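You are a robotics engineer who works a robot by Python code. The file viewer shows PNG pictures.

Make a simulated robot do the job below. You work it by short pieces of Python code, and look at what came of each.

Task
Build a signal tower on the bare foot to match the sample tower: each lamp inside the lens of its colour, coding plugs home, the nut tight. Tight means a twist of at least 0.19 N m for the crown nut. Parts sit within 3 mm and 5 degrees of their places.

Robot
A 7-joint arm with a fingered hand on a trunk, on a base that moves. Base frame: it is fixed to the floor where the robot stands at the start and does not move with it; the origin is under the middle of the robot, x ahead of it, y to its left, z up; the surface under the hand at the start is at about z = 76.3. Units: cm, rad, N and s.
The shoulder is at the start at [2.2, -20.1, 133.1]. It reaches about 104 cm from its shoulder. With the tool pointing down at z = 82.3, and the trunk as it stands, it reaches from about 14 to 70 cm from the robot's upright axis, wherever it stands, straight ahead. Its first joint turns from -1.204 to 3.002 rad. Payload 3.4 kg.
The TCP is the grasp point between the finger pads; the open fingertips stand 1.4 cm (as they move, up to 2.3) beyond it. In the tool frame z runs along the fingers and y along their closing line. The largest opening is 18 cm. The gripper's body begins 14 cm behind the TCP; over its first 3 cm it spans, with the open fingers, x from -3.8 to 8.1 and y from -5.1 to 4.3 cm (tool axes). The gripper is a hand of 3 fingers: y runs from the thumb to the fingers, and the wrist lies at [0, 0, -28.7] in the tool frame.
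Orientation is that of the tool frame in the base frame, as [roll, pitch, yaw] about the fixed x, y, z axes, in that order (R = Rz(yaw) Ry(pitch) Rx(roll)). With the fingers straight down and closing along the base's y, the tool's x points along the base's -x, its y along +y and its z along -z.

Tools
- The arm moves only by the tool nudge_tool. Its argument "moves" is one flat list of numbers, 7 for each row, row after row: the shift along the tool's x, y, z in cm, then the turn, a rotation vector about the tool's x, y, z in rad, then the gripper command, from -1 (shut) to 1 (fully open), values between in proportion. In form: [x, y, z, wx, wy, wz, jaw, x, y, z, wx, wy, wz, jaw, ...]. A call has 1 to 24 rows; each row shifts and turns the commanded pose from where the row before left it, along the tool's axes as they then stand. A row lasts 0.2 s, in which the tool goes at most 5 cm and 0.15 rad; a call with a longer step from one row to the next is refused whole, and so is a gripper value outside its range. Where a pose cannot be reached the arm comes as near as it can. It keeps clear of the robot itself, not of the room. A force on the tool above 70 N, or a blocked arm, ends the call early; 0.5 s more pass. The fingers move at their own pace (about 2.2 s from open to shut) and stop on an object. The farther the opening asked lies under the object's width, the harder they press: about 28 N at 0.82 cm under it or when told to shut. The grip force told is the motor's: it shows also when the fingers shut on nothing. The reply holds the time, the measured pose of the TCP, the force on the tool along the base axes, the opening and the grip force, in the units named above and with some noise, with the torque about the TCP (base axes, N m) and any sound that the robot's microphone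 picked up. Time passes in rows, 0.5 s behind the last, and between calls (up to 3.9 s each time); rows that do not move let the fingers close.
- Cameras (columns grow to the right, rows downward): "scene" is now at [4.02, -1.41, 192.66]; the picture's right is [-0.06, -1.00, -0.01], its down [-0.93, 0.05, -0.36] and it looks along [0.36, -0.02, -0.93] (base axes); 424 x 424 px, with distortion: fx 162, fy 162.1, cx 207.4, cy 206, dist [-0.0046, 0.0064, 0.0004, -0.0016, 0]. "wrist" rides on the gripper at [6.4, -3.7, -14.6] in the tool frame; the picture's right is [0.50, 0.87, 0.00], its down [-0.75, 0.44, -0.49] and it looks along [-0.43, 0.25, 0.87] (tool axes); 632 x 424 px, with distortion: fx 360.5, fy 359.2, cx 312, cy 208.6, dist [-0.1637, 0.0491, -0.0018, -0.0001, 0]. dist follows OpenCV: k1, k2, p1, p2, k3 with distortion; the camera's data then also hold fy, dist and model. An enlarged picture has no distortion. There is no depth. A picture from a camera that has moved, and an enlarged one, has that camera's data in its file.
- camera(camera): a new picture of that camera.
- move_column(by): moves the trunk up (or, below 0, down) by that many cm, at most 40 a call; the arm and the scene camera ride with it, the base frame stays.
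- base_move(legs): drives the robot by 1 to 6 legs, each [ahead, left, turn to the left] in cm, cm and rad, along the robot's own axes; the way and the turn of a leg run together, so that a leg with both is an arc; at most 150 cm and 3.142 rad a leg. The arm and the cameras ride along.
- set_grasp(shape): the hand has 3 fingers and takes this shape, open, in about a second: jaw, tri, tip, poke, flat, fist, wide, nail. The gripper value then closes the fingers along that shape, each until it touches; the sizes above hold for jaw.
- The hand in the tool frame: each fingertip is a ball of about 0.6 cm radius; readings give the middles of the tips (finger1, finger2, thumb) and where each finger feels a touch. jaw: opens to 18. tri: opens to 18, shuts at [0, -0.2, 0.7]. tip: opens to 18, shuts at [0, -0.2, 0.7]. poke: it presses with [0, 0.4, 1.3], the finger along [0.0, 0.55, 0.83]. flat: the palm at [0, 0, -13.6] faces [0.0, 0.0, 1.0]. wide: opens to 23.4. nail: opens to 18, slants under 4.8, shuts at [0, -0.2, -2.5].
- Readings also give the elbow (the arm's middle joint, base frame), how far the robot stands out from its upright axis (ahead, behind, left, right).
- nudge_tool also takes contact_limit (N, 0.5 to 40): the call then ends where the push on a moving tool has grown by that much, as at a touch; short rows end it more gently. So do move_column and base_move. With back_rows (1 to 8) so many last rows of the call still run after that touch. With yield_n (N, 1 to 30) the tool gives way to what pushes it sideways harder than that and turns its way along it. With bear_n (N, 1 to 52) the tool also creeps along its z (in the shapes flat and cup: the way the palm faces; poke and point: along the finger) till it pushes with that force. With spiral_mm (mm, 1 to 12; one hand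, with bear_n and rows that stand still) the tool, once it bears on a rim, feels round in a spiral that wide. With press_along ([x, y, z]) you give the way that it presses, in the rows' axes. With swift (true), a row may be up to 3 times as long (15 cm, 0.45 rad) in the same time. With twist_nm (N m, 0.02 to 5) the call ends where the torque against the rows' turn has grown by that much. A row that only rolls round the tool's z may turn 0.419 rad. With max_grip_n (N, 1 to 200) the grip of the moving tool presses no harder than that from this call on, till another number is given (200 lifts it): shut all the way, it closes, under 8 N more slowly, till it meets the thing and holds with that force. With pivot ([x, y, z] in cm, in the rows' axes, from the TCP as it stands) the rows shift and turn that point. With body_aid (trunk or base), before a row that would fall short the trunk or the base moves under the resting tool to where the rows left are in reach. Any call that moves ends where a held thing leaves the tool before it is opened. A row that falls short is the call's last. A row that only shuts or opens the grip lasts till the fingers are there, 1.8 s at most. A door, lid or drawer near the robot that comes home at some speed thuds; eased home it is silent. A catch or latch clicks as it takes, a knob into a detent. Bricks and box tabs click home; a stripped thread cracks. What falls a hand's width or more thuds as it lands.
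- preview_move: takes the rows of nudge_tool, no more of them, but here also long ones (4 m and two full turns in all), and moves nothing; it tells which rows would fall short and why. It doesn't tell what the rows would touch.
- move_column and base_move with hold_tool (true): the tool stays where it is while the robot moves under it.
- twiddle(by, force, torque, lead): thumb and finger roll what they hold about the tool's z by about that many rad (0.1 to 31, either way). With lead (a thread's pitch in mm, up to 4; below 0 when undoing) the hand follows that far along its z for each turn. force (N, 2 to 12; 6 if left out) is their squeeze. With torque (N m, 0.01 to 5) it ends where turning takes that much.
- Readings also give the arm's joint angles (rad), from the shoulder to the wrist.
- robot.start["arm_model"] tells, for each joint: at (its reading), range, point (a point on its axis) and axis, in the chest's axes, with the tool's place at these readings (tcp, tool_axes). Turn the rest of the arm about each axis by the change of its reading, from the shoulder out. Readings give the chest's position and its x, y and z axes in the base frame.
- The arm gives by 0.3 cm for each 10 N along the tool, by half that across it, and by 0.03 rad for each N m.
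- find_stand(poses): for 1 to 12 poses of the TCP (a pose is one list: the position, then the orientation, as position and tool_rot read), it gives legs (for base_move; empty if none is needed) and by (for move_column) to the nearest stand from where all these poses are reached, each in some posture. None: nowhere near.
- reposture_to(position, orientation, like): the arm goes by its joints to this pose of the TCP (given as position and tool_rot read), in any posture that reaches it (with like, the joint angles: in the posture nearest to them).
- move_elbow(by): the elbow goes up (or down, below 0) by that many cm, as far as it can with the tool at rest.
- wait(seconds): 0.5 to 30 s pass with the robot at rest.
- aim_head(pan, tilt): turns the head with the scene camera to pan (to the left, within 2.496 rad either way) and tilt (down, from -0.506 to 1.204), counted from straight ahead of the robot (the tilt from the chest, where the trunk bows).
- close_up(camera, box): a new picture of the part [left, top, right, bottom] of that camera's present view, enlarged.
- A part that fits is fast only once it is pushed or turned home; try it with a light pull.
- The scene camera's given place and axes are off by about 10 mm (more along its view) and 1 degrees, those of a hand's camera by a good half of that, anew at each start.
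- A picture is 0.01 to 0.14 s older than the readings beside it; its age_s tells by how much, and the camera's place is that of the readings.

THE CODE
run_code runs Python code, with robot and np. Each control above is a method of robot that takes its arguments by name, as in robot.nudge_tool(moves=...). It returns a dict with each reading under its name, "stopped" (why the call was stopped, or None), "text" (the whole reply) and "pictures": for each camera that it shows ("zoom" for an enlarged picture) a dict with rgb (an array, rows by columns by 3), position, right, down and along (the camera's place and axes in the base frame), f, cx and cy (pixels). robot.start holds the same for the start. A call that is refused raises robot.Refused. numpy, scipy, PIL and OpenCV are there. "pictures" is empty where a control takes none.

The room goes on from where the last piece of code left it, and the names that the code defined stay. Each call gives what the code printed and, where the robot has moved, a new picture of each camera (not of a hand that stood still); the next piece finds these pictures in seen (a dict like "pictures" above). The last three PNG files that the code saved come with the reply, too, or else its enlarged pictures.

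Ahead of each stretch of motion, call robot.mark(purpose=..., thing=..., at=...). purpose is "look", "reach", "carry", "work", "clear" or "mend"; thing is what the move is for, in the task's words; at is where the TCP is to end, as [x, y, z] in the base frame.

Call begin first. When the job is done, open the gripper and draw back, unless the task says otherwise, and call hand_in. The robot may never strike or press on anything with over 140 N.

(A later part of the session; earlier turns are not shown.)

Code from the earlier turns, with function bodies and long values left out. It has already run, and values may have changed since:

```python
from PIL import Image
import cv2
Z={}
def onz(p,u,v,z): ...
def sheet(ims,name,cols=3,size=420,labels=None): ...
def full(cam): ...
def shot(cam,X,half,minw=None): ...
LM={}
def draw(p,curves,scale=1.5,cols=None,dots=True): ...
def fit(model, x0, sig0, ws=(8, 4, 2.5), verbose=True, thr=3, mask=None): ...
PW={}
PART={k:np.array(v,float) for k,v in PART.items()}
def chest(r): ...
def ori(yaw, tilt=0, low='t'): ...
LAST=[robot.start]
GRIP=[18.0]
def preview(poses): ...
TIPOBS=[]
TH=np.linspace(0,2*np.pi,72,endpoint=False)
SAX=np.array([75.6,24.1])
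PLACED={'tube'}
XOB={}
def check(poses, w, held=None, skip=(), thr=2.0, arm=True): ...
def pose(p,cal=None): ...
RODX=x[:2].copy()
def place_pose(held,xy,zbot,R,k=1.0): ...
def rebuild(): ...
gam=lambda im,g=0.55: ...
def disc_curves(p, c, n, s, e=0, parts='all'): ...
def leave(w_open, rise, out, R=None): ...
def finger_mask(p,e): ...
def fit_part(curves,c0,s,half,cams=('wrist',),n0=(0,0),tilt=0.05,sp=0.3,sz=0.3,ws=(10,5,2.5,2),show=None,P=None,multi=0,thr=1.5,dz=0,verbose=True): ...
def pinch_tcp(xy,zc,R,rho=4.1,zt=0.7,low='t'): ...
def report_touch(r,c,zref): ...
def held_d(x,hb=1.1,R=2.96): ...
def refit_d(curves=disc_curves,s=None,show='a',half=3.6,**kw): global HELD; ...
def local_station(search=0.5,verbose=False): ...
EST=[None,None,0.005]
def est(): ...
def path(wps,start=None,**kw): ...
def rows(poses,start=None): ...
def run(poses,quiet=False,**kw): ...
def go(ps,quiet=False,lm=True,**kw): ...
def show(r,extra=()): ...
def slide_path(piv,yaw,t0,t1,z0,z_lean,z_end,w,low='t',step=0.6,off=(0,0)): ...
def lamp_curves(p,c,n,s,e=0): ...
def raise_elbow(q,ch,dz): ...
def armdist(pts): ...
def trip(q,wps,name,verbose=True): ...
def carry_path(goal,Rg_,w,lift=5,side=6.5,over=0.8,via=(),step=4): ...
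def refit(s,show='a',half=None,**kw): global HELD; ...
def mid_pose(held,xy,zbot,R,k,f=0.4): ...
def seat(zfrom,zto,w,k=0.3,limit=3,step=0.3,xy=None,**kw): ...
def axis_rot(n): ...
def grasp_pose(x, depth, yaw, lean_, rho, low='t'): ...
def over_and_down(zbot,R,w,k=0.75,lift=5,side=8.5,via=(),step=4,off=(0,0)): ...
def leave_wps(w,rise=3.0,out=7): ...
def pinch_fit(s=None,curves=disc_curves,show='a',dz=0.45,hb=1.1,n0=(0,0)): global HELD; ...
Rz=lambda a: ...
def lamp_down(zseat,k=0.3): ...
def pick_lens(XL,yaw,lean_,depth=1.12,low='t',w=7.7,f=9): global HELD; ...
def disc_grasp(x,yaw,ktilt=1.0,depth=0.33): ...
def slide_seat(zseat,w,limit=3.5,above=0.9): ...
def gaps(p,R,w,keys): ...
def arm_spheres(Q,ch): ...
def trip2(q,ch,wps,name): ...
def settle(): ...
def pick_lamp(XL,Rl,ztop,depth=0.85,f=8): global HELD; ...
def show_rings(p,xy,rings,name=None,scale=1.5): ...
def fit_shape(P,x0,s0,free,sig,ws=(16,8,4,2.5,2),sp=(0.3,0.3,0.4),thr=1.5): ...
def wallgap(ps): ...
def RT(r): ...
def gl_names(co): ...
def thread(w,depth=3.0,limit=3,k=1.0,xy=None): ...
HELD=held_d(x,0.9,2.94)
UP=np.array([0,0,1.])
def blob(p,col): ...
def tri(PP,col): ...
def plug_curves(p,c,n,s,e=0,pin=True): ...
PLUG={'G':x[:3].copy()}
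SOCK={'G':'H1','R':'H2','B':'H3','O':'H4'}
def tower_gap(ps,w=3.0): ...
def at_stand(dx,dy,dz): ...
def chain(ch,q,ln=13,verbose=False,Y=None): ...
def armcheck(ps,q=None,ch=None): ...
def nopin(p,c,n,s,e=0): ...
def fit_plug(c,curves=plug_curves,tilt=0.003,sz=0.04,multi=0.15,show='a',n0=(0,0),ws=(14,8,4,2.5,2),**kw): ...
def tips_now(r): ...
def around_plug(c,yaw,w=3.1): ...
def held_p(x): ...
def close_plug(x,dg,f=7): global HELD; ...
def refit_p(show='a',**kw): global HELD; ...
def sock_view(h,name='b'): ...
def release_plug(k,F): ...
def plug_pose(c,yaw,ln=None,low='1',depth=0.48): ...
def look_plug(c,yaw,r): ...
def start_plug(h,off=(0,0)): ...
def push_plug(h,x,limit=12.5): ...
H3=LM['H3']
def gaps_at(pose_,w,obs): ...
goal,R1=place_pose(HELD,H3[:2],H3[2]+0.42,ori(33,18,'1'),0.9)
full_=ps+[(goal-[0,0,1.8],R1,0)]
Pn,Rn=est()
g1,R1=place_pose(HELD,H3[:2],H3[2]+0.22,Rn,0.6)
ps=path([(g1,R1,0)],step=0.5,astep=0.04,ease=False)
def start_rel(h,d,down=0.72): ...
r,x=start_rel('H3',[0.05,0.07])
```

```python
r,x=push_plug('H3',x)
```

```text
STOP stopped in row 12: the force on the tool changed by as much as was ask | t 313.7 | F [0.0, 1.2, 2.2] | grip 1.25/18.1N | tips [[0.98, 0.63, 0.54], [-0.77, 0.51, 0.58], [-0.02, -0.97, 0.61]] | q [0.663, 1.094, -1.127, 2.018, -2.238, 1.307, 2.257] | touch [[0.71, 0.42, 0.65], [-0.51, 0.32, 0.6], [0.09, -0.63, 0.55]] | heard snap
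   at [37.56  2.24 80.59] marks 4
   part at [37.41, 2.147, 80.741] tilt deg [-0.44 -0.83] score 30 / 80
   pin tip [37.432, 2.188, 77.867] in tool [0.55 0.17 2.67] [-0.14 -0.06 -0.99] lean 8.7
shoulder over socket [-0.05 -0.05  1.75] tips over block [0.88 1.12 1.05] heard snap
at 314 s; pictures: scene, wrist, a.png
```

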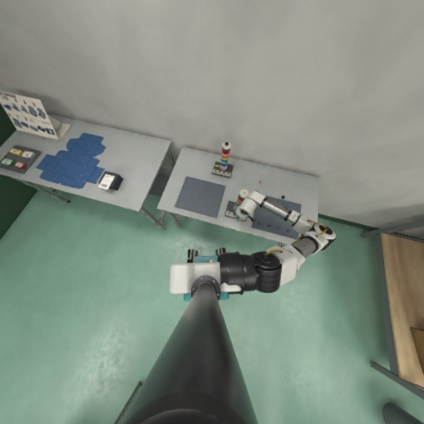

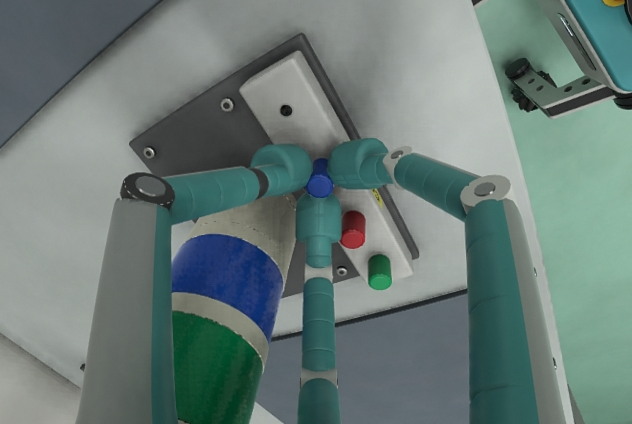

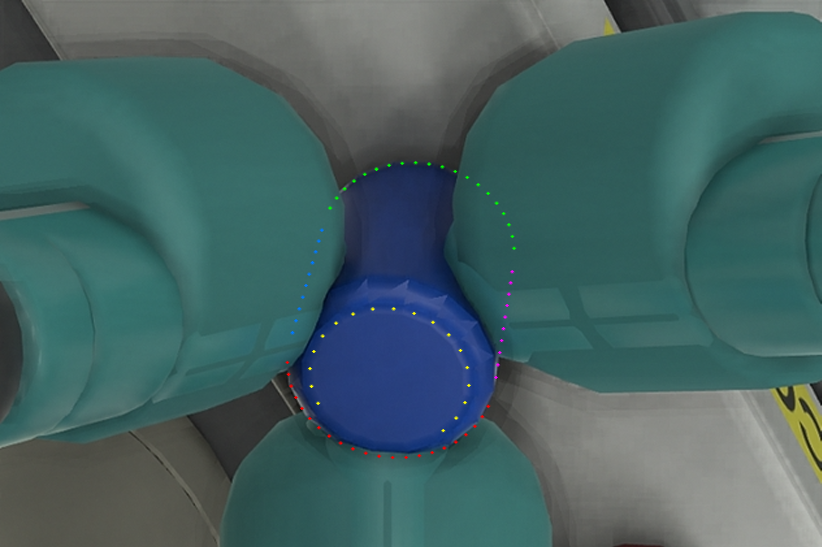

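```python
def release_plug(k,F,w=2.1):
    Pn,Rn=est(); p=Pn+[0,0,0.03*F]
    robot.mark(purpose='clear',thing={'G':'green','R':'red','B':'blue','O':'orange'}[k]+' coding plug',at=[float(v) for v in p+[0,0,3]])
    r=run([(p,Rn,0),(p,Rn,w)]); EST[0]+=10; settle()
    h=LM[SOCK[k]]; x=fit_plug(h+[0,0,1.68],curves=nopin,tilt=0.05,sz=0.15); print('shoulder over socket',(x[:3]-h).round(3))
    XOB['plug'+k]=(h[:2],0.7,h[2]+1.8); return x
x=release_plug('B',2.2)
H4=LM['H4']; obs=[(RODX,3.0,104.2),(LM['H3'][:2],0.69,80.8)]
for yaw in (35,45,80,90,100):
    gg=place_pose(HELD,H4[:2],H4[2]-1.24,ori(yaw,18,'1'),1.0)
    print(yaw,'closed: tower core/bulb, blue core/bulb',gaps_at(gg,1.1,obs),'open 2.0',gaps_at(gg,2.0,obs))
Pn,Rn=est(); cO=np.r_[PLUG['O'][:2],79.05]; LN=15
g,Rg_=plug_pose(cO,93)
ps=path([(Pn+[-0.2,0,3.2],Rn,2.1),(np.array([35,-3.5,85]),ori(50,12,'1'),2.6),(np.array([42,-8.5,85.5]),ori(80,15,'1'),3.2),(g+[-3,0,4.6],Rg_,3.3),(g+[0,0,3.2],Rg_,3.3),(g,Rg_,3.3)],step=4,blend=1.6)
check(ps,2.4,arm=False,thr=1.6,skip=['block%d'%i for i in range(12)]); armcheck(ps); wallgap(ps); preview(ps)
```

```text
t 314.9 | F [0.2, 1.0, 0.0] | grip 2.02/0.1N | tips [[1.3, 0.78, 0.53], [-1.08, 0.68, 0.61], [0.05, -1.43, 0.64]] | q [0.661, 1.098, -1.127, 2.023, -2.241, 1.306, 2.26]
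   at [37.48  2.1  80.57] marks 4
   part at [37.386, 2.138, 80.776] tilt deg [-1.2  -0.57] score 55 / 80
shoulder over socket [-0.07 -0.06  1.78]
35 closed: tower core/bulb, blue core/bulb [0.78, 1.59, 0.63, -0.04] open 2.0 [0.7, 1.23, 0.51, -0.11]
45 closed: tower core/bulb, blue core/bulb [1.64, 1.87, 0.32, -0.47] open 2.0 [1.53, 1.58, 0.11, -0.65]
80 closed: tower core/bulb, blue core/bulb [2.92, 2.66, 0.32, -0.6] open 2.0 [2.92, 2.53, 0.04, -0.79]
90 closed: tower core/bulb, blue core/bulb [2.37, 2.28, 0.6, -0.18] open 2.0 [2.26, 2.06, 0.43, -0.25]
100 closed: tower core/bulb, blue core/bulb [1.72, 1.94, 0.94, 0.28] open 2.0 [1.59, 1.65, 0.86, 0.21]
clearances under 1.6: {'stack': '0.6@0', 'plugO': '0.4@16', 'plugR': '0.1@0', 'plugB': '0.4@0'} 
arm: q [ 1.    0.72 -1.05  0.46 -1.6   1.13 -0.13] elbow [ 34. -19. 118.] gap tower 1.6 sample 29.3 err 0.0 margin 0.35 j4
wall gap arm 16.8 hand 12.4
17 rows: every row is in reach | fingertips at the last pose, as now bent (base frame): [[70.4, -9.0, 78.4], [70.3, -6.7, 78.9], [72.5, -7.7, 78.9]]
at 315 s; pictures: scene, wrist, a.png
```

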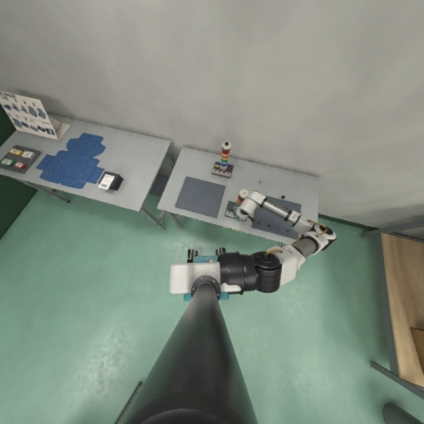

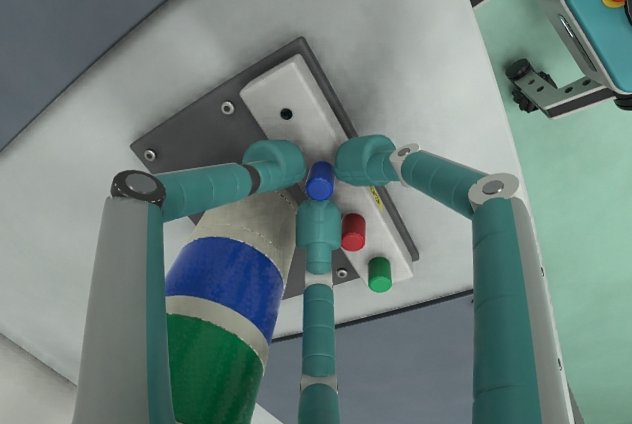

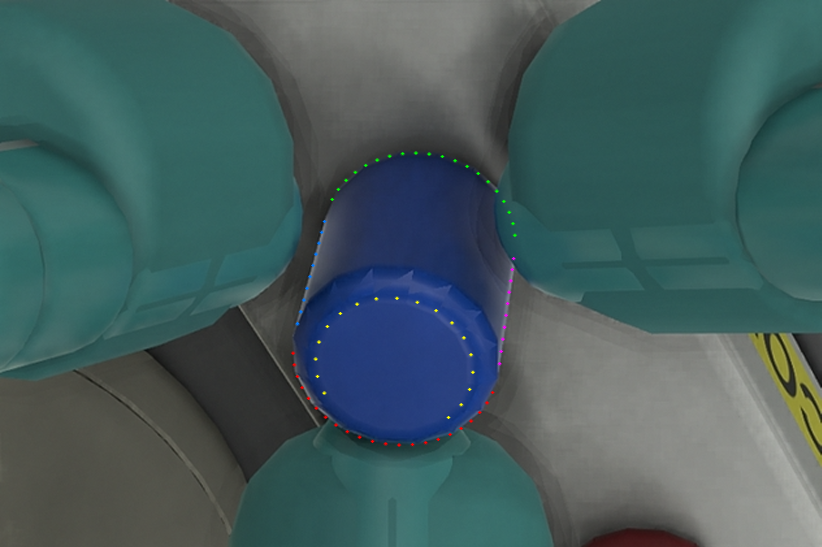

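```python
g,Rg_=plug_pose(cO,97)
ps=path([(Pn+[-0.05,0,3.2],Rn,2.45),(np.array([35,-3.5,85]),ori(50,12,'1'),2.8),(np.array([42,-8.5,85.5]),ori(80,15,'1'),3.3),(g+[-3,0,4.6],Rg_,3.3),(g+[0,0,3.2],Rg_,3.3),(g+[0,0,1.9],Rg_,3.3)],step=4,blend=1.4)
print([np.round(p[0],1).tolist() for p in ps[:3]])
robot.mark(purpose='reach',thing='orange coding plug',at=[float(v) for v in g])
r=go(ps)
xp=fit_plug(cO,multi=0.2)
Z['nut_w2']=shot('wrist',[63.7,-27.6,77],2.5,minw=40)
```

```text
[[37.4, 2.1, 82.7], [36.5, 0.0, 84.2], [35.5, -2.4, 84.8]]
t 319.4 | F [-0.4, 0.5, 0.4] | grip 3.3/0.1N | tips [[2.06, 1.19, 0.78], [-1.92, 1.18, 0.64], [-0.01, -2.24, 0.7]] | q [1.011, 0.78, -1.07, 0.574, -1.606, 1.164, -0.126]
   at [70.85 -7.95 81.25] miss [-0.12  0.04  0.11] mrad [ 2.2 -5.2 -1. ] marks 2 elbow [33.36, -20.46, 118.48]
   part at [71.024, -7.752, 79.06] tilt deg [-0.03  0.14] score 71 / 93
at 319 s; pictures: scene, wrist, a.png
```

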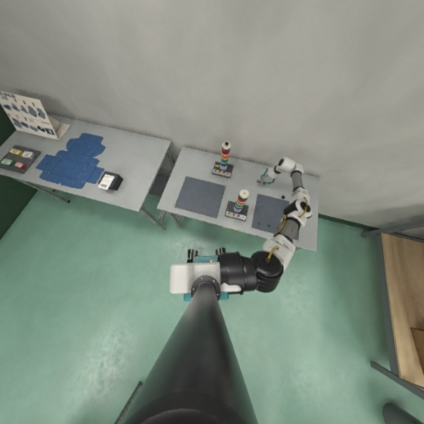

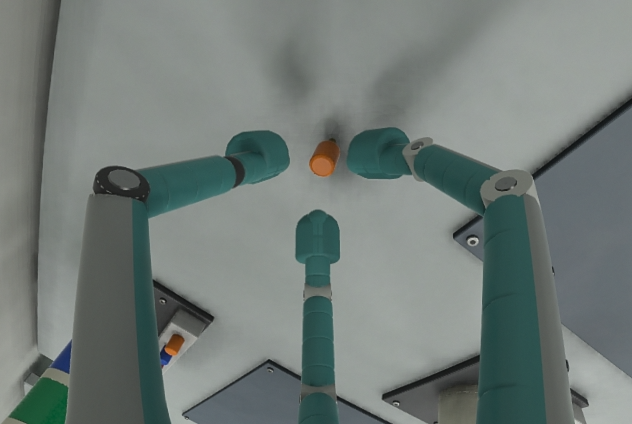

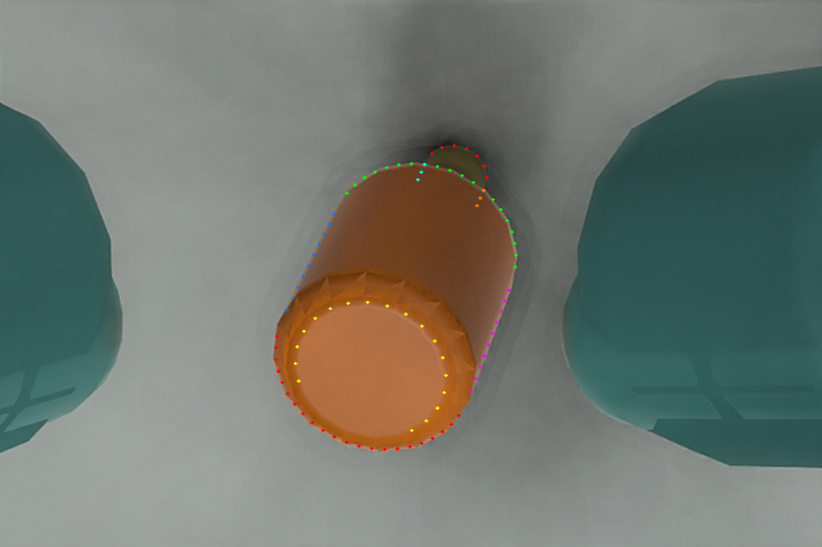

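```python
cO=np.r_[xp[:2],79.06]
g,Rg_=plug_pose(cO,97)
r=go(path([(g,Rg_,3.3)],step=1.2))
xp,dg=look_plug(cO,97,r)
if np.linalg.norm(dg)<0.3:
    xp=close_plug(xp,dg*[0.8,0.8,1]+[0,0,-0.03]); PLACED.add('plugO')
```

```text
t 320.4 | F [-0.4, -0.2, -0.3] | grip 3.3/0.1N | tips [[2.06, 1.19, 0.78], [-1.92, 1.18, 0.64], [-0.01, -2.24, 0.7]] | q [1.011, 0.726, -1.066, 0.466, -1.595, 1.152, -0.19]
   at [70.91 -7.94 79.24] miss [-0.03 -0.   -0.01] mrad [2.4 6.6 0.6] marks 1 elbow [33.83, -18.48, 117.9]
   part at [70.97, -7.679, 79.017] tilt deg [-0.01  0.03] score 88 / 93
   to go [-0.02  0.07 -0.01] tips radius [2.36 2.15 2.22] under shoulder [1.14 0.1  0.17]
t 322.1 | F [0.6, 0.0, -0.6] | grip 1.02/6.9N | tips [[0.93, 0.62, 0.68], [-0.96, 0.58, 0.72], [0.01, -1.1, 0.79]] | q [1.011, 0.724, -1.068, 0.468, -1.597, 1.15, -0.187] | touch [[0.49, 0.48, 0.75], [-0.7, 0.4, 0.68], [0.08, -0.68, 0.69]]
   at [71.03 -7.87 79.12] miss [ 0.12  0.01 -0.09] mrad [-0.1  1.2 -2. ] marks 0 elbow [34.09, -18.84, 118.4]
   part at [71.03, -7.668, 78.996] tilt deg [-3.61 -3.66] score 38 / 93
   tips radius [1.15 1.04 1.13] under shoulder [0.73 0.44 0.58] lean 10.4 (array([0.33, 0.15, 2.99]), array([-0.17, -0.06, -0.98]))
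at 322 s; pictures: scene, wrist, a.png
```

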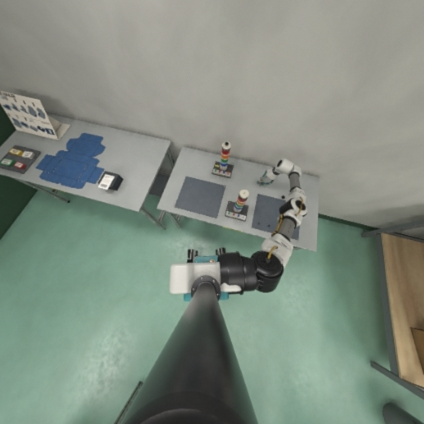

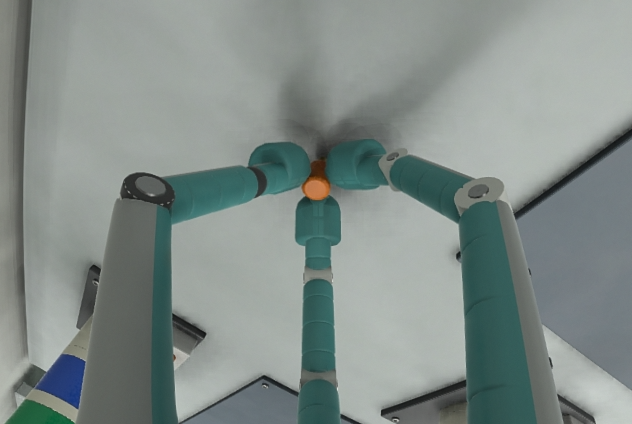

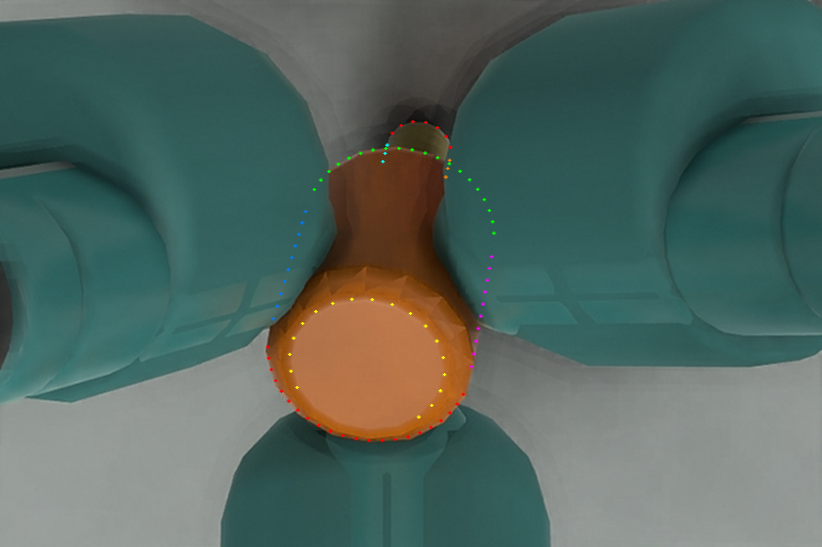

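```python
Pn,Rn=est()
goal,R1=place_pose(HELD,H4[:2],H4[2]+0.42,ori(98,15,'1'),1.0)
ps=path([(Pn+[0,0,3.5],Rn,0),(np.array([44,-8,84.5]),R1,0),(goal+[0.3,-2.5,1.5],R1,0),(goal+[0,-0.1,0.8],R1,0),(goal,R1,0)],step=4,blend=1.4)
full_=ps+[(goal-[0,0,1.8],R1,0)]; print('hand gap %.1f'%tower_gap(full_,1.0)); armcheck(full_); check(ps,1.0,HELD,arm=False,thr=0.8); preview(ps)
robot.mark(purpose='carry',thing='orange coding plug',at=[float(v) for v in goal-[0,0,1.7]])
r=go(ps,max_grip_n=7)
x=refit_p(); p=sock_view('H4')
```

```text
hand gap 2.3
arm: q [ 0.67  1.28 -1.19  1.9  -1.9   1.02  0.83] elbow [ 22. -36. 123.] gap tower 4.7 sample 29.5 err 0.0 margin 0.45 j4
clearances under 0.8: {'held-block8': '0.4@11', 'held-block9': '0.4@11', 'held-block10': '0.4@11', 'held-block11': '0.4@11'} 
12 rows: every row is in reach | fingertips at the last pose, as now bent (base frame): [[37.3, -2.4, 81.5], [37.1, -0.6, 81.8], [38.9, -1.3, 81.8]]
t 325.8 | F [0.4, -0.2, -0.8] | grip 1.03/6.9N | tips [[0.93, 0.62, 0.68], [-0.96, 0.58, 0.72], [0.01, -1.1, 0.79]] | q [0.677, 1.286, -1.152, 1.941, -1.894, 1.073, 0.853] | touch [[0.6, 0.43, 0.75], [-0.75, 0.34, 0.57], [-0.01, -0.7, 0.69]]
   at [37.71 -1.6  82.46] miss [ 0.09 -0.01  0.04] mrad [-1.2  2.1  0.2] marks 3 elbow [21.98, -36.22, 123.27]
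   part at [37.716, -1.402, 82.318] tilt deg [ 0.54 -0.61] score 37 / 93
   pin tip [37.689, -1.371, 79.444] in tool [0.28 0.15 3.01] [-0.16 -0.06 -0.99] lean 9.8
   pin off the socket [0.08 0.03 0.45]
at 326 s; pictures: scene, wrist, a.png, b.png
```

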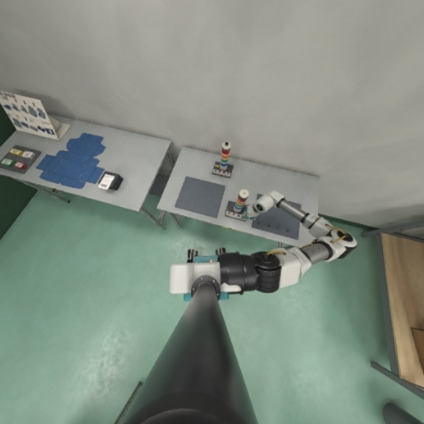

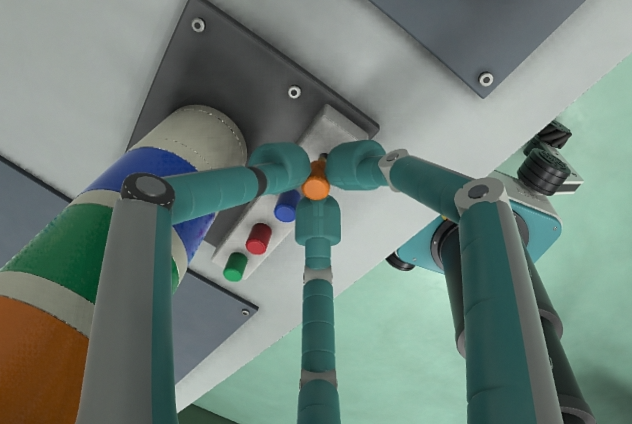

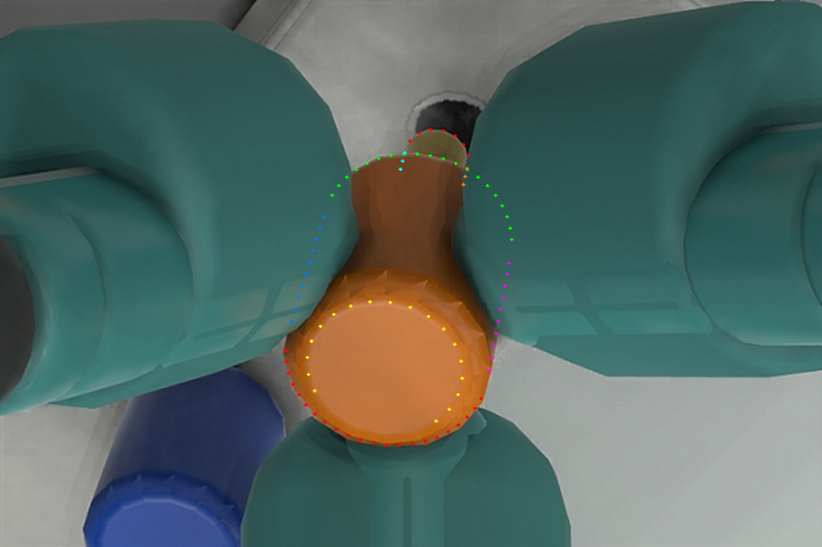

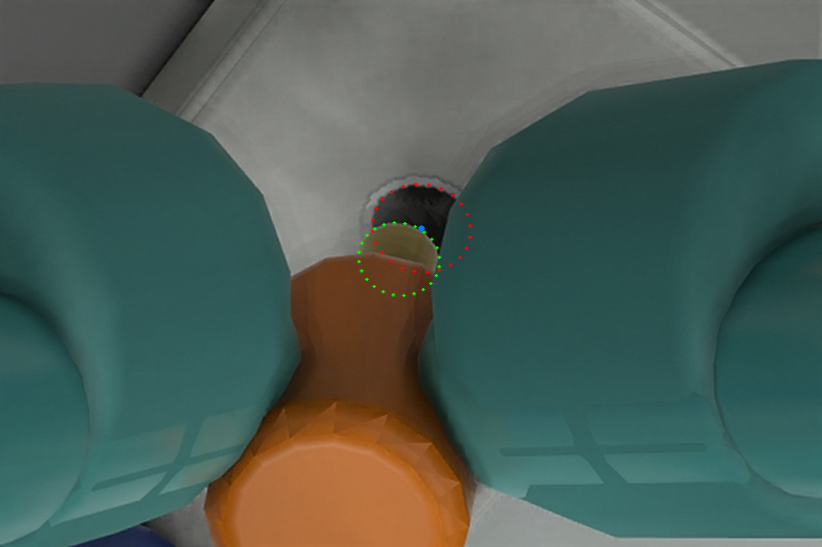

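```python
robot.mark(purpose='work',thing='orange coding plug',at=[float(v) for v in goal-[0,0,1.7]])
r,x=start_rel('H4',[-0.08,-0.04],down=0.88)
```

```text
t 327.5 | F [-0.5, 0.3, 2.8] | grip 1.1/6.3N | tips [[0.88, 0.52, 0.68], [-0.96, 0.58, 0.72], [0.01, -1.1, 0.79]] | q [0.665, 1.278, -1.159, 1.927, -1.904, 1.058, 0.85] | touch [[0.49, 0.24, 0.67], [-0.68, 0.36, 0.65], [-0.03, -0.68, 0.67]]
   at [37.62 -1.67 81.56] miss [-0.   -0.02  0.09] mrad [ 2.7 -1.4 -0.6] marks 3 elbow [22.18, -36.31, 123.05]
   part at [37.668, -1.445, 81.443] tilt deg [ 1.8  -2.17] score 34 / 80
   pin tip [37.578, -1.336, 78.573] in tool [0.19 0.16 3.  ] [-0.13 -0.08 -0.99] lean 8.9
shoulder over socket [ 0.06 -0.04  2.45]
at 328 s; pictures: scene, wrist, a.png
```

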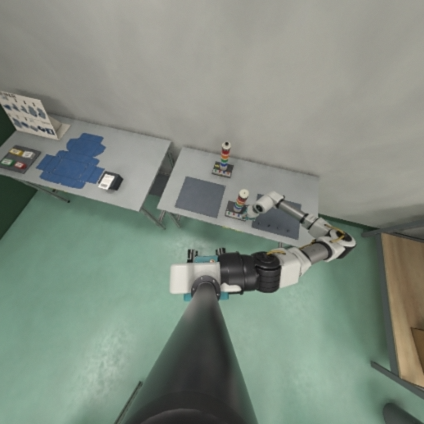

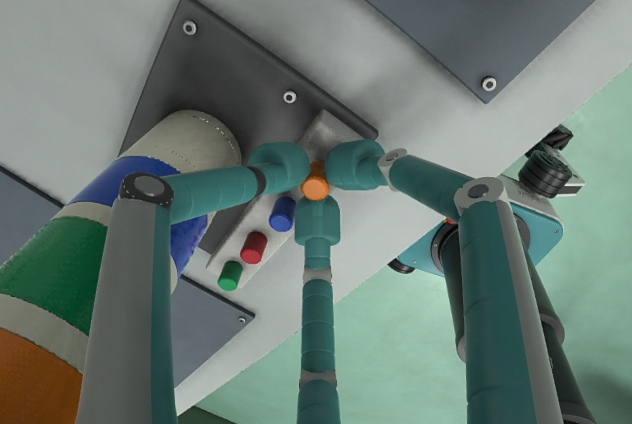

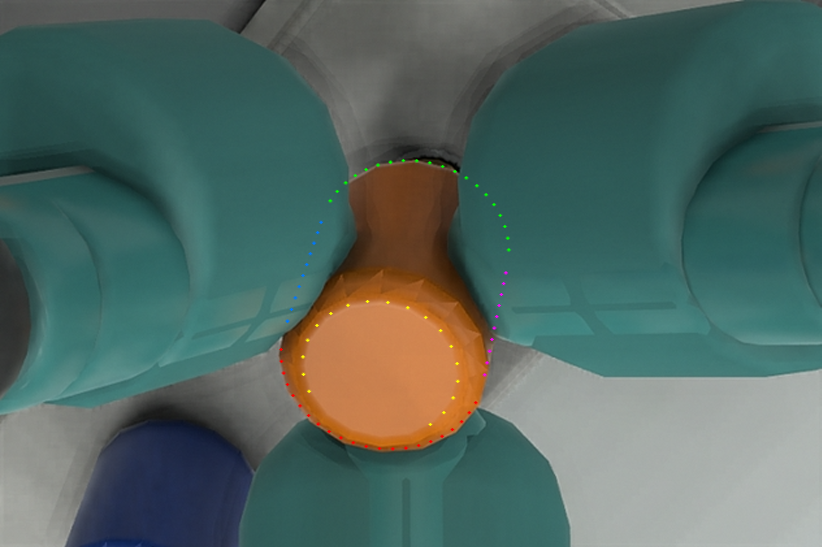

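```python
r,x=push_plug('H4',x)
if r.get('heard') and 'snap' in str(r.get('heard')):
    x=release_plug('O',max(r['contact_force'][2],0),2.5)
    ims=[]
    for k in 'GRBO':
        h=LM[SOCK[k]]; xx=fit_plug(h+[0,0,1.68],curves=nopin,tilt=0.05,sz=0.15,show='b'); print(k,(xx[:3]-h).round(2)); ims.append(np.array(Image.open('b.png')))
    sheet(ims,'b',cols=2,size=600)
```

```text
STOP stopped in row 13: the force on the tool changed by as much as was ask | t 330.9 | F [-2.1, 0.3, 4.3] | grip 1.18/18.1N | tips [[0.69, 0.47, 0.56], [-0.97, 0.5, 0.73], [-0.05, -1.05, 0.58]] | q [0.651, 1.262, -1.162, 1.908, -1.916, 1.045, 0.845] | touch [[0.38, 0.29, 0.63], [-0.73, 0.33, 0.62], [0.01, -0.67, 0.55]] | heard snap
   at [37.58 -1.58 80.49] marks 3
   part at [37.6, -1.307, 80.472] tilt deg [ 0.09 -0.26] score 30 / 80
   pin tip [37.596, -1.294, 77.598] in tool [0.21 0.11 2.9 ] [-0.16 -0.06 -0.98] lean 10.0
shoulder over socket [-0.01  0.09  1.48] tips over block [0.8  0.91 0.99] heard snap
t 332.2 | F [-0.4, -0.9, 0.3] | grip 2.5/0.2N | tips [[1.57, 0.96, 0.74], [-1.68, 0.98, 0.71], [-0.02, -1.81, 0.73]] | q [0.651, 1.265, -1.161, 1.911, -1.916, 1.044, 0.848]
   at [37.6  -1.66 80.56] marks 3
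   part at [37.653, -1.447, 80.7] tilt deg [ 0.77 -0.88] score 72 / 80
shoulder over socket [ 0.05 -0.05  1.71]
   part at [37.2, 9.085, 80.83] tilt deg [-1.62  0.25] score 66 / 80
G [ 0.02 -0.3   1.84]
   part at [37.348, 5.729, 80.692] tilt deg [ 0.07 -0.51] score 67 / 80
R [ 0.03 -0.06  1.7 ]
   part at [37.462, 2.182, 80.641] tilt deg [-0.18 -0.61] score 71 / 80
B [ 0.   -0.01  1.65]
   part at [37.681, -1.51, 80.797] tilt deg [-0.03  0.46] score 74 / 80
O [ 0.08 -0.11  1.8 ]
at 332 s; pictures: scene, wrist, a.png, b.png
```

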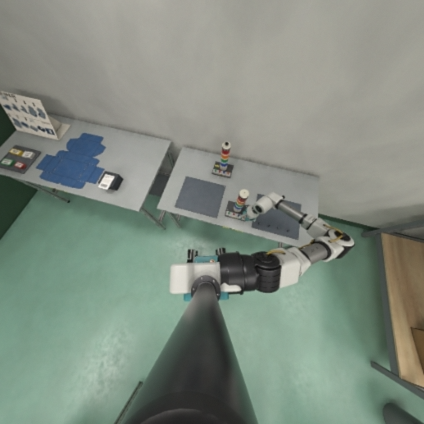

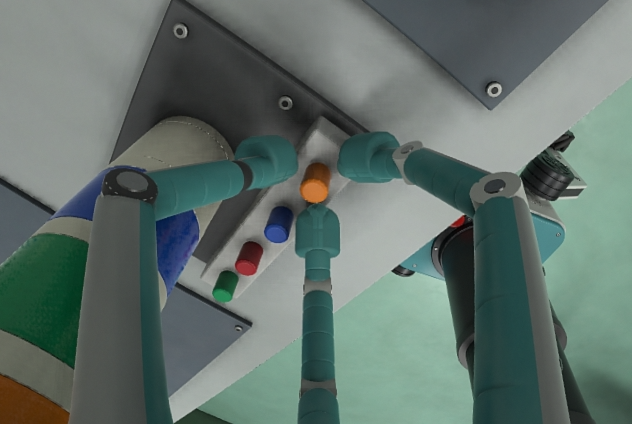

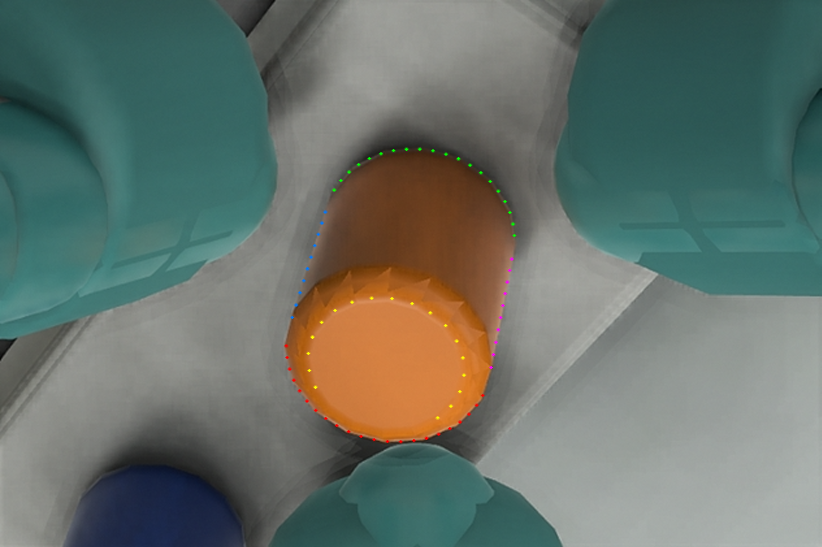

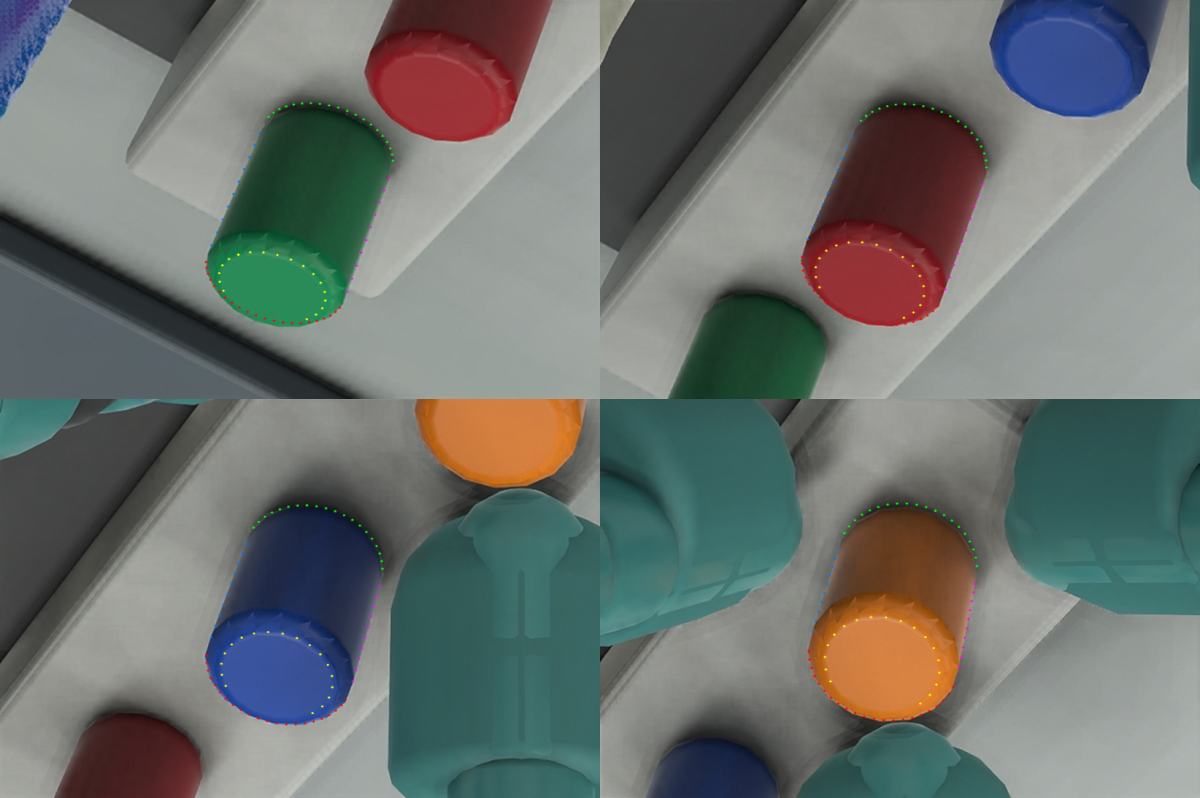

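```python
print(TIPOBS[:2] if len(TIPOBS) else None)
full('scene'); pn=PW['nut']; pn['ws']=1; pn2=shot('scene',[63.7,-27.6,77],2.5,minw=24); pn2['ws']=0.4
def nut_curves(p,c,n,s,e=0):
    R,h,rt,ht,rb=s
    o,_=pose(p); v=o-c; a=v-n*(v@n); D=np.linalg.norm(a); a/=D; b=np.cross(n,a)
    ring=lambda cc,r,th: cc+r*(np.outer(np.cos(th+e),a)+np.outer(np.sin(th+e),b))
    return [ring(c,R,np.pi+np.linspace(-1.5,1.5,30)),ring(c-n*h,R,np.linspace(-1.3,1.3,26)),ring(c+n*ht,rt,np.linspace(-1.5,1.5,20)),ring(c+n*ht,rb,TH[::3])]
c0=onz(pn,316,223,77.4); print(c0)
PN=[pn]+([Z['nut_w2']] if Z['nut_w2'] is not None else [])
m=lambda x,e:[(p,a) for p in PN for a in nut_curves(p,x[:3],UP,x[3:8],e)]
x=fit(m,[*c0[:2],77.3,1.3,1.0,1.2,0.1,0.32],[.2,.2,.03,.1,.1,.1,.03,.05],ws=(10,6,4,2.5,2),thr=1.0)
cN=x[:3].copy(); S_NUT=x[3:8].copy()
Image.fromarray(np.hstack([draw(pn,nut_curves(pn,cN,UP,S_NUT),1.5)[:630],draw(pn2,nut_curves(pn2,cN,UP,S_NUT),1.5)[:630]])).save('a.png')
p=shot('scene',np.r_[SAX,104.5],3,minw=20); Image.fromarray(cv2.resize(p['rgb'],None,fx=1.5,fy=1.5)).save('b.png')
```

```text
[(array([3.95, 2.38, 0.76]), array([ 0.25, -0.2 ]), np.float64(17.569245235107363)), (array([-4.03,  2.29,  0.76]), array([0.02, 0.13]), np.float64(20.484270026103015))]
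[ 63.9  -27.67  77.4 ]
fit [63.951, -27.635, 77.301, 1.306, 0.809, 1.33, 0.071, 0.341] n 100 in 98 med 0.22
at 332 s; pictures: a.png, b.png
```

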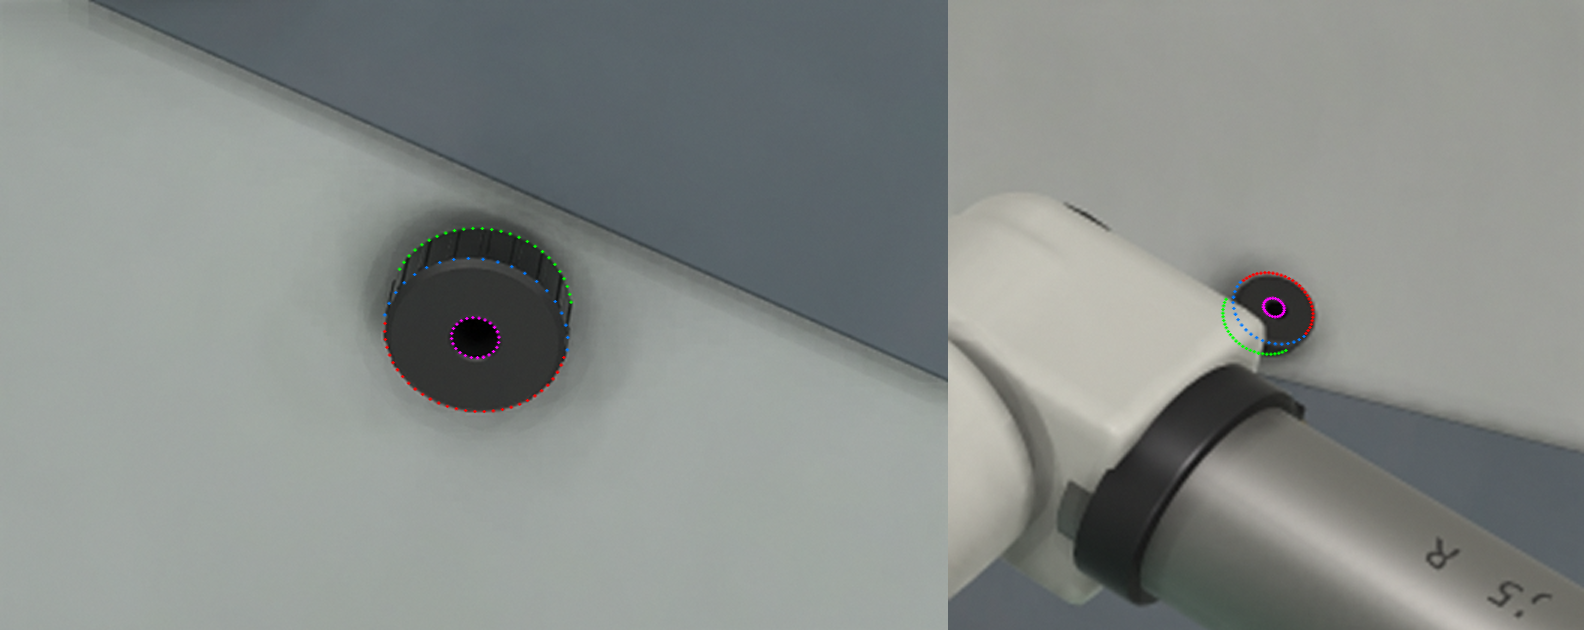

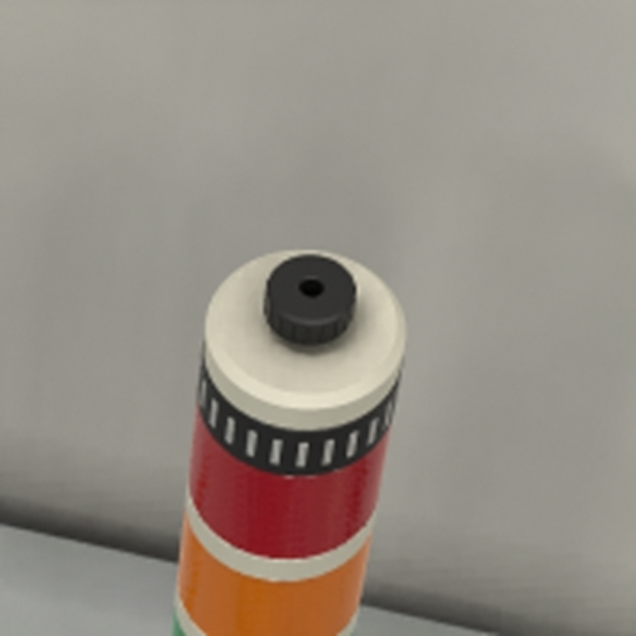

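```python
PART['nut']=cN[:2].copy()
Pn,Rn=est(); RN=ori(205,0); ch=chest(LAST[0])
gN=np.r_[cN[:2],77.65]
ps=path([(Pn+[0,-0.1,3.2],Rn,2.6),(np.array([42,-9,85.5]),ori(115,8,'1'),3.2),(gN+[0,0,6.5],RN,4.5)],step=4.5,blend=1.5)
check(ps,2.8,arm=False,thr=1.6,skip=['block%d'%i for i in range(12)]); q=armcheck(ps); preview(ps)
q=trip2(q,ch,[(gN,RN)],'down'); q=trip2(q,ch,[(gN+[0,0,5],RN),(np.r_[47,-2,108],RN),(np.r_[RODX,107.5],RN),(np.r_[RODX,105.5],RN)],'rod')
```

```text
clearances under 1.6: {'plugB': '0.4@0', 'plugO': '0.5@0'} 
arm: q [ 0.98  1.05 -1.1   0.69 -1.71  1.32 -2.06] elbow [ 30. -29. 122.] gap tower 5.9 sample 38.9 err 0.0 margin 0.57 j4
16 rows: every row is in reach | fingertips at the last pose, as now bent (base frame): [[65.8, -27.7, 83.6], [62.8, -29.2, 83.5], [63.2, -25.9, 83.6]]
  down    [ 0.93  0.93 -1.09  0.5  -1.7   1.22 -2.16] elb [ 31. -26. 119.] rod 26 sample 43 err 0.0 margin 0.46
  rod     [ 1.2   1.04 -1.05  1.87 -1.7   1.8  -0.89] elb [ 31. -28. 127.] rod 22 sample 36 err 0.0 margin 0.18
at 332 s; pictures: scene, wrist
```

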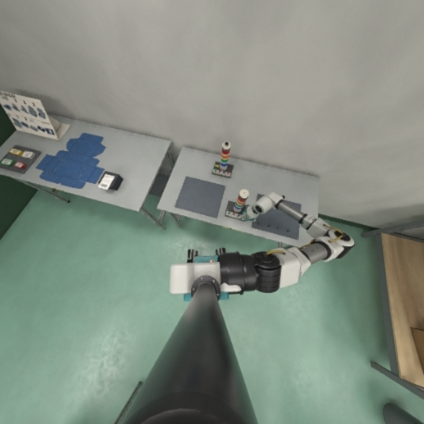

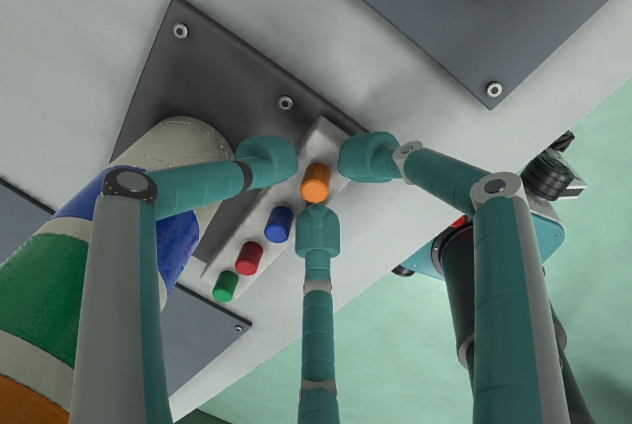

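```python
robot.mark(purpose='reach',thing='crown nut',at=[float(v) for v in gN])
ps=path([(Pn+[0,-0.1,3.2],Rn,2.6),(np.array([42,-9,85.5]),ori(115,8,'1'),3.2),(np.array([50,-16,85]),ori(147,5,'1'),4),(gN+[0,0,6.5],RN,18)],step=4.5,blend=1.5)
r=go(ps)
r=robot.set_grasp(shape='tip'); show(r); GRIP[0]=18; print(r['text'][:500]); local_station()
pn3=shot('wrist',cN,2.2,minw=40); pn3['ws']=1
PN=[pn3,pn]
m=lambda x,e:[(p,a) for i,p in enumerate(PN) for a in nut_curves(p,x[:3]+(np.r_[x[8:10],0] if i else 0),UP,x[3:8],e)]
x=fit(m,[*cN,1.31,0.85,1.22,0.09,0.33,0,0],[.2,.2,.1,.05,.1,.03,.02,.03,.05,.05],ws=(14,8,4,2.5,2),thr=1.0)
cN=x[:3].copy(); S_NUT=x[3:8].copy()
Image.fromarray(np.hstack([draw(q_,[a for p,a in m(x,0) if p is q_],1.3) for q_ in PN])).save('a.png')
```

```text
t 336.4 | F [0.2, 0.9, 0.0] | grip 17.99/0.2N | tips [[8.24, 4.82, 0.68], [-8.39, 4.9, 0.77], [0.06, -9.63, 0.69]] | q [0.965, 1.063, -1.063, 0.752, -1.742, 1.328, -2.023]
   at [ 63.95 -27.79  84.06] miss [-0.   -0.16 -0.09] mrad [-0.5 -1.7 -3. ] marks 2 elbow [28.73, -29.96, 122.15]
t 337.3 | F [-0.4, -0.7, -0.2] | grip 17.99/0.0N | tips [[8.24, 4.82, 0.68], [-8.39, 4.9, 0.77], [0.06, -9.63, 0.69]] | q [0.965, 1.063, -1.063, 0.752, -1.742, 1.328, -2.023]
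clock: 337.3
position: [64.13, -27.57, 84.36]
tool_rot: [3.141, -0.003, 0.436]
contact_force: [-0.4, -0.7, -0.2]
torque: [0.02, 0.02, -0.01]
grip_width: 17.99
grip_force: 0.0
shape: tip
fingertips: [[8.24, 4.82, 0.68], [-8.39, 4.9, 0.77], [0.06, -9.63, 0.69]]
joint angles: [0.965, 1.063, -1.063, 0.752, -1.742, 1.328, -2.023]
elbow: [28.73, -29.96, 122.15]
trunk travel left (down, up): [-43.8, 10.5]
robot x, y, heading: [-8.13, 12.77, 0.347]
stands out: [63.8, 29.1, 26.6, 73.3]
chest position: [-
fit [63.778, -27.779, 77.279, 1.3, 0.835, 1.316, 0.053, 0.342, 0.192, 0.149] n 193 in 174 med 0.24
at 337 s; pictures: scene, wrist, a.png
```

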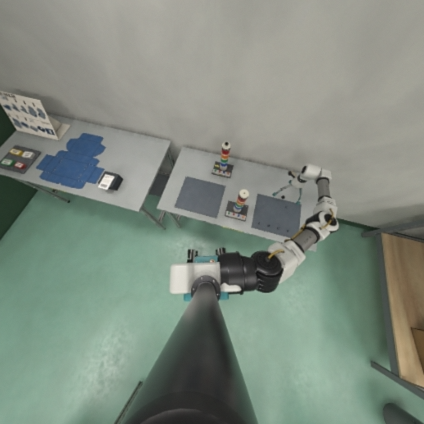

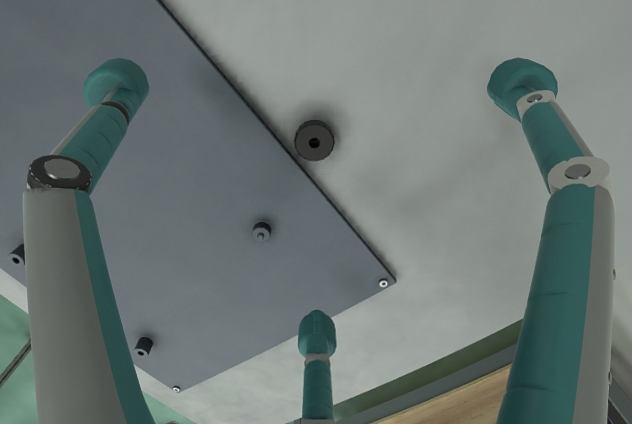

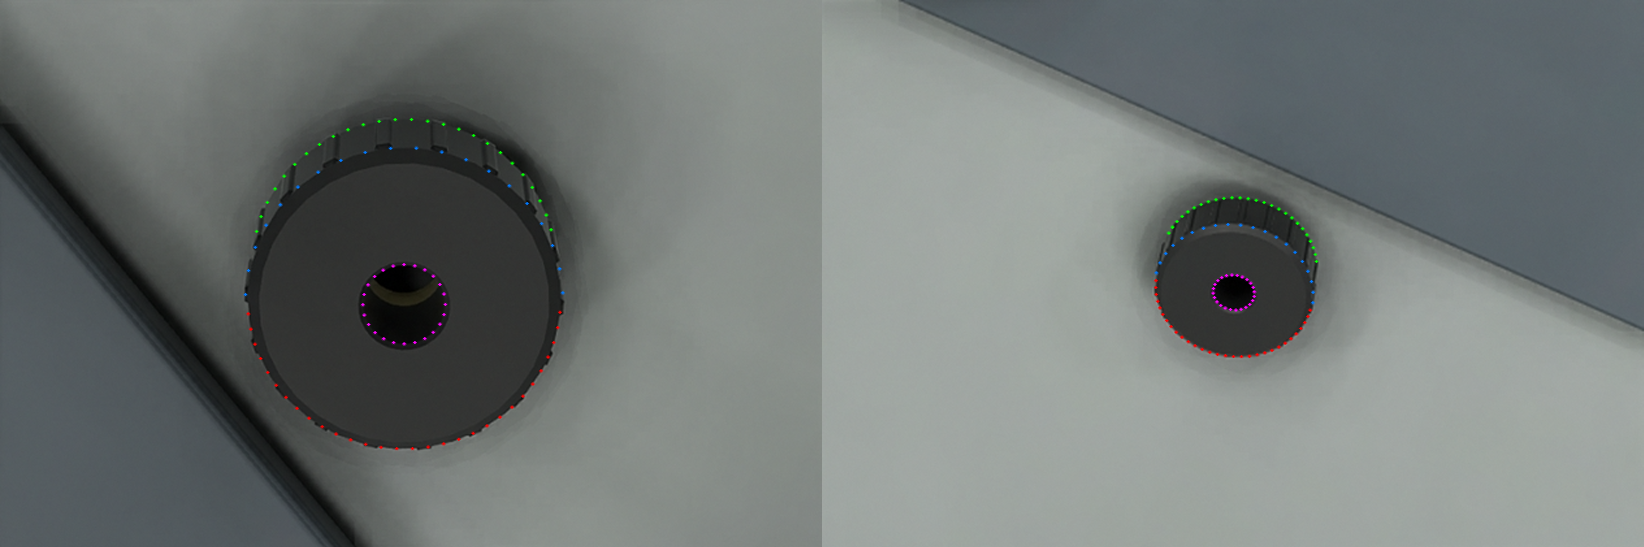

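```python
def nut_curves(p,c,n,s,e=0):
    R,h,rt,ht,rb=s
    o,_=pose(p); v=o-c; a=v-n*(v@n); D=np.linalg.norm(a); a/=D; b=np.cross(n,a)
    ring=lambda cc,r,th: cc+r*(np.outer(np.cos(th+e),a)+np.outer(np.sin(th+e),b))
    return [ring(c,R,TH[::2]),ring(c-n*h,R,np.linspace(-1.2,1.2,22)),ring(c+n*ht,rt,TH[::2]),ring(c+n*ht,rb,TH[::3])]
x=fit(m,[*cN,1.30,0.85,1.19,0.11,0.37,0.19,0.15],[.1,.1,.1,.02,.1,.02,.03,.02,.1,.1],ws=(4,3,2.5,2),thr=0.8)
cN=x[:3].copy(); S_NUT=x[3:8].copy()
Image.fromarray(np.hstack([draw(q_,[a for p,a in m(x,0) if p is q_],1.3) for q_ in PN])).save('a.png')
E=[onz(pn3,u/1.3,v/1.3,76.85) for u,v in ((0,125),(352,545))]; print(E)
d=(E[1]-E[0])[:2]; d/=np.linalg.norm(d); nn=np.array([d[1],-d[0]]); nn*=np.sign(nn[0]); print('edge distance from the nut axis',(cN[:2]-E[0][:2])@nn,'normal az',np.degrees(np.arctan2(nn[1],nn[0])))
for yaw in (205,209,213):
    print(yaw,[round(float((cN[:2]+rho*np.array([np.cos(np.radians(yaw+a)),np.sin(np.radians(yaw+a))])-E[0][:2])@nn),2) for rho in (2.4,1.8) for a in (150,30,-90)])
```

```text
fit [63.777, -27.783, 77.266, 1.301, 0.837, 1.201, 0.111, 0.377, 0.206, 0.156] n 217 in 194 med 0.22
[array([ 61.85, -24.76,  76.85]), array([ 62.03, -29.47,  76.85])]
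edge distance from the nut axis 1.807145937789623 normal az 2.1877433768653547
205 [4.19, 0.36, 0.88, 3.59, 0.72, 1.11]
209 [4.2, 0.49, 0.72, 3.6, 0.82, 1.0]
213 [4.21, 0.64, 0.58, 3.61, 0.93, 0.89]
at 337 s; pictures: a.png
```

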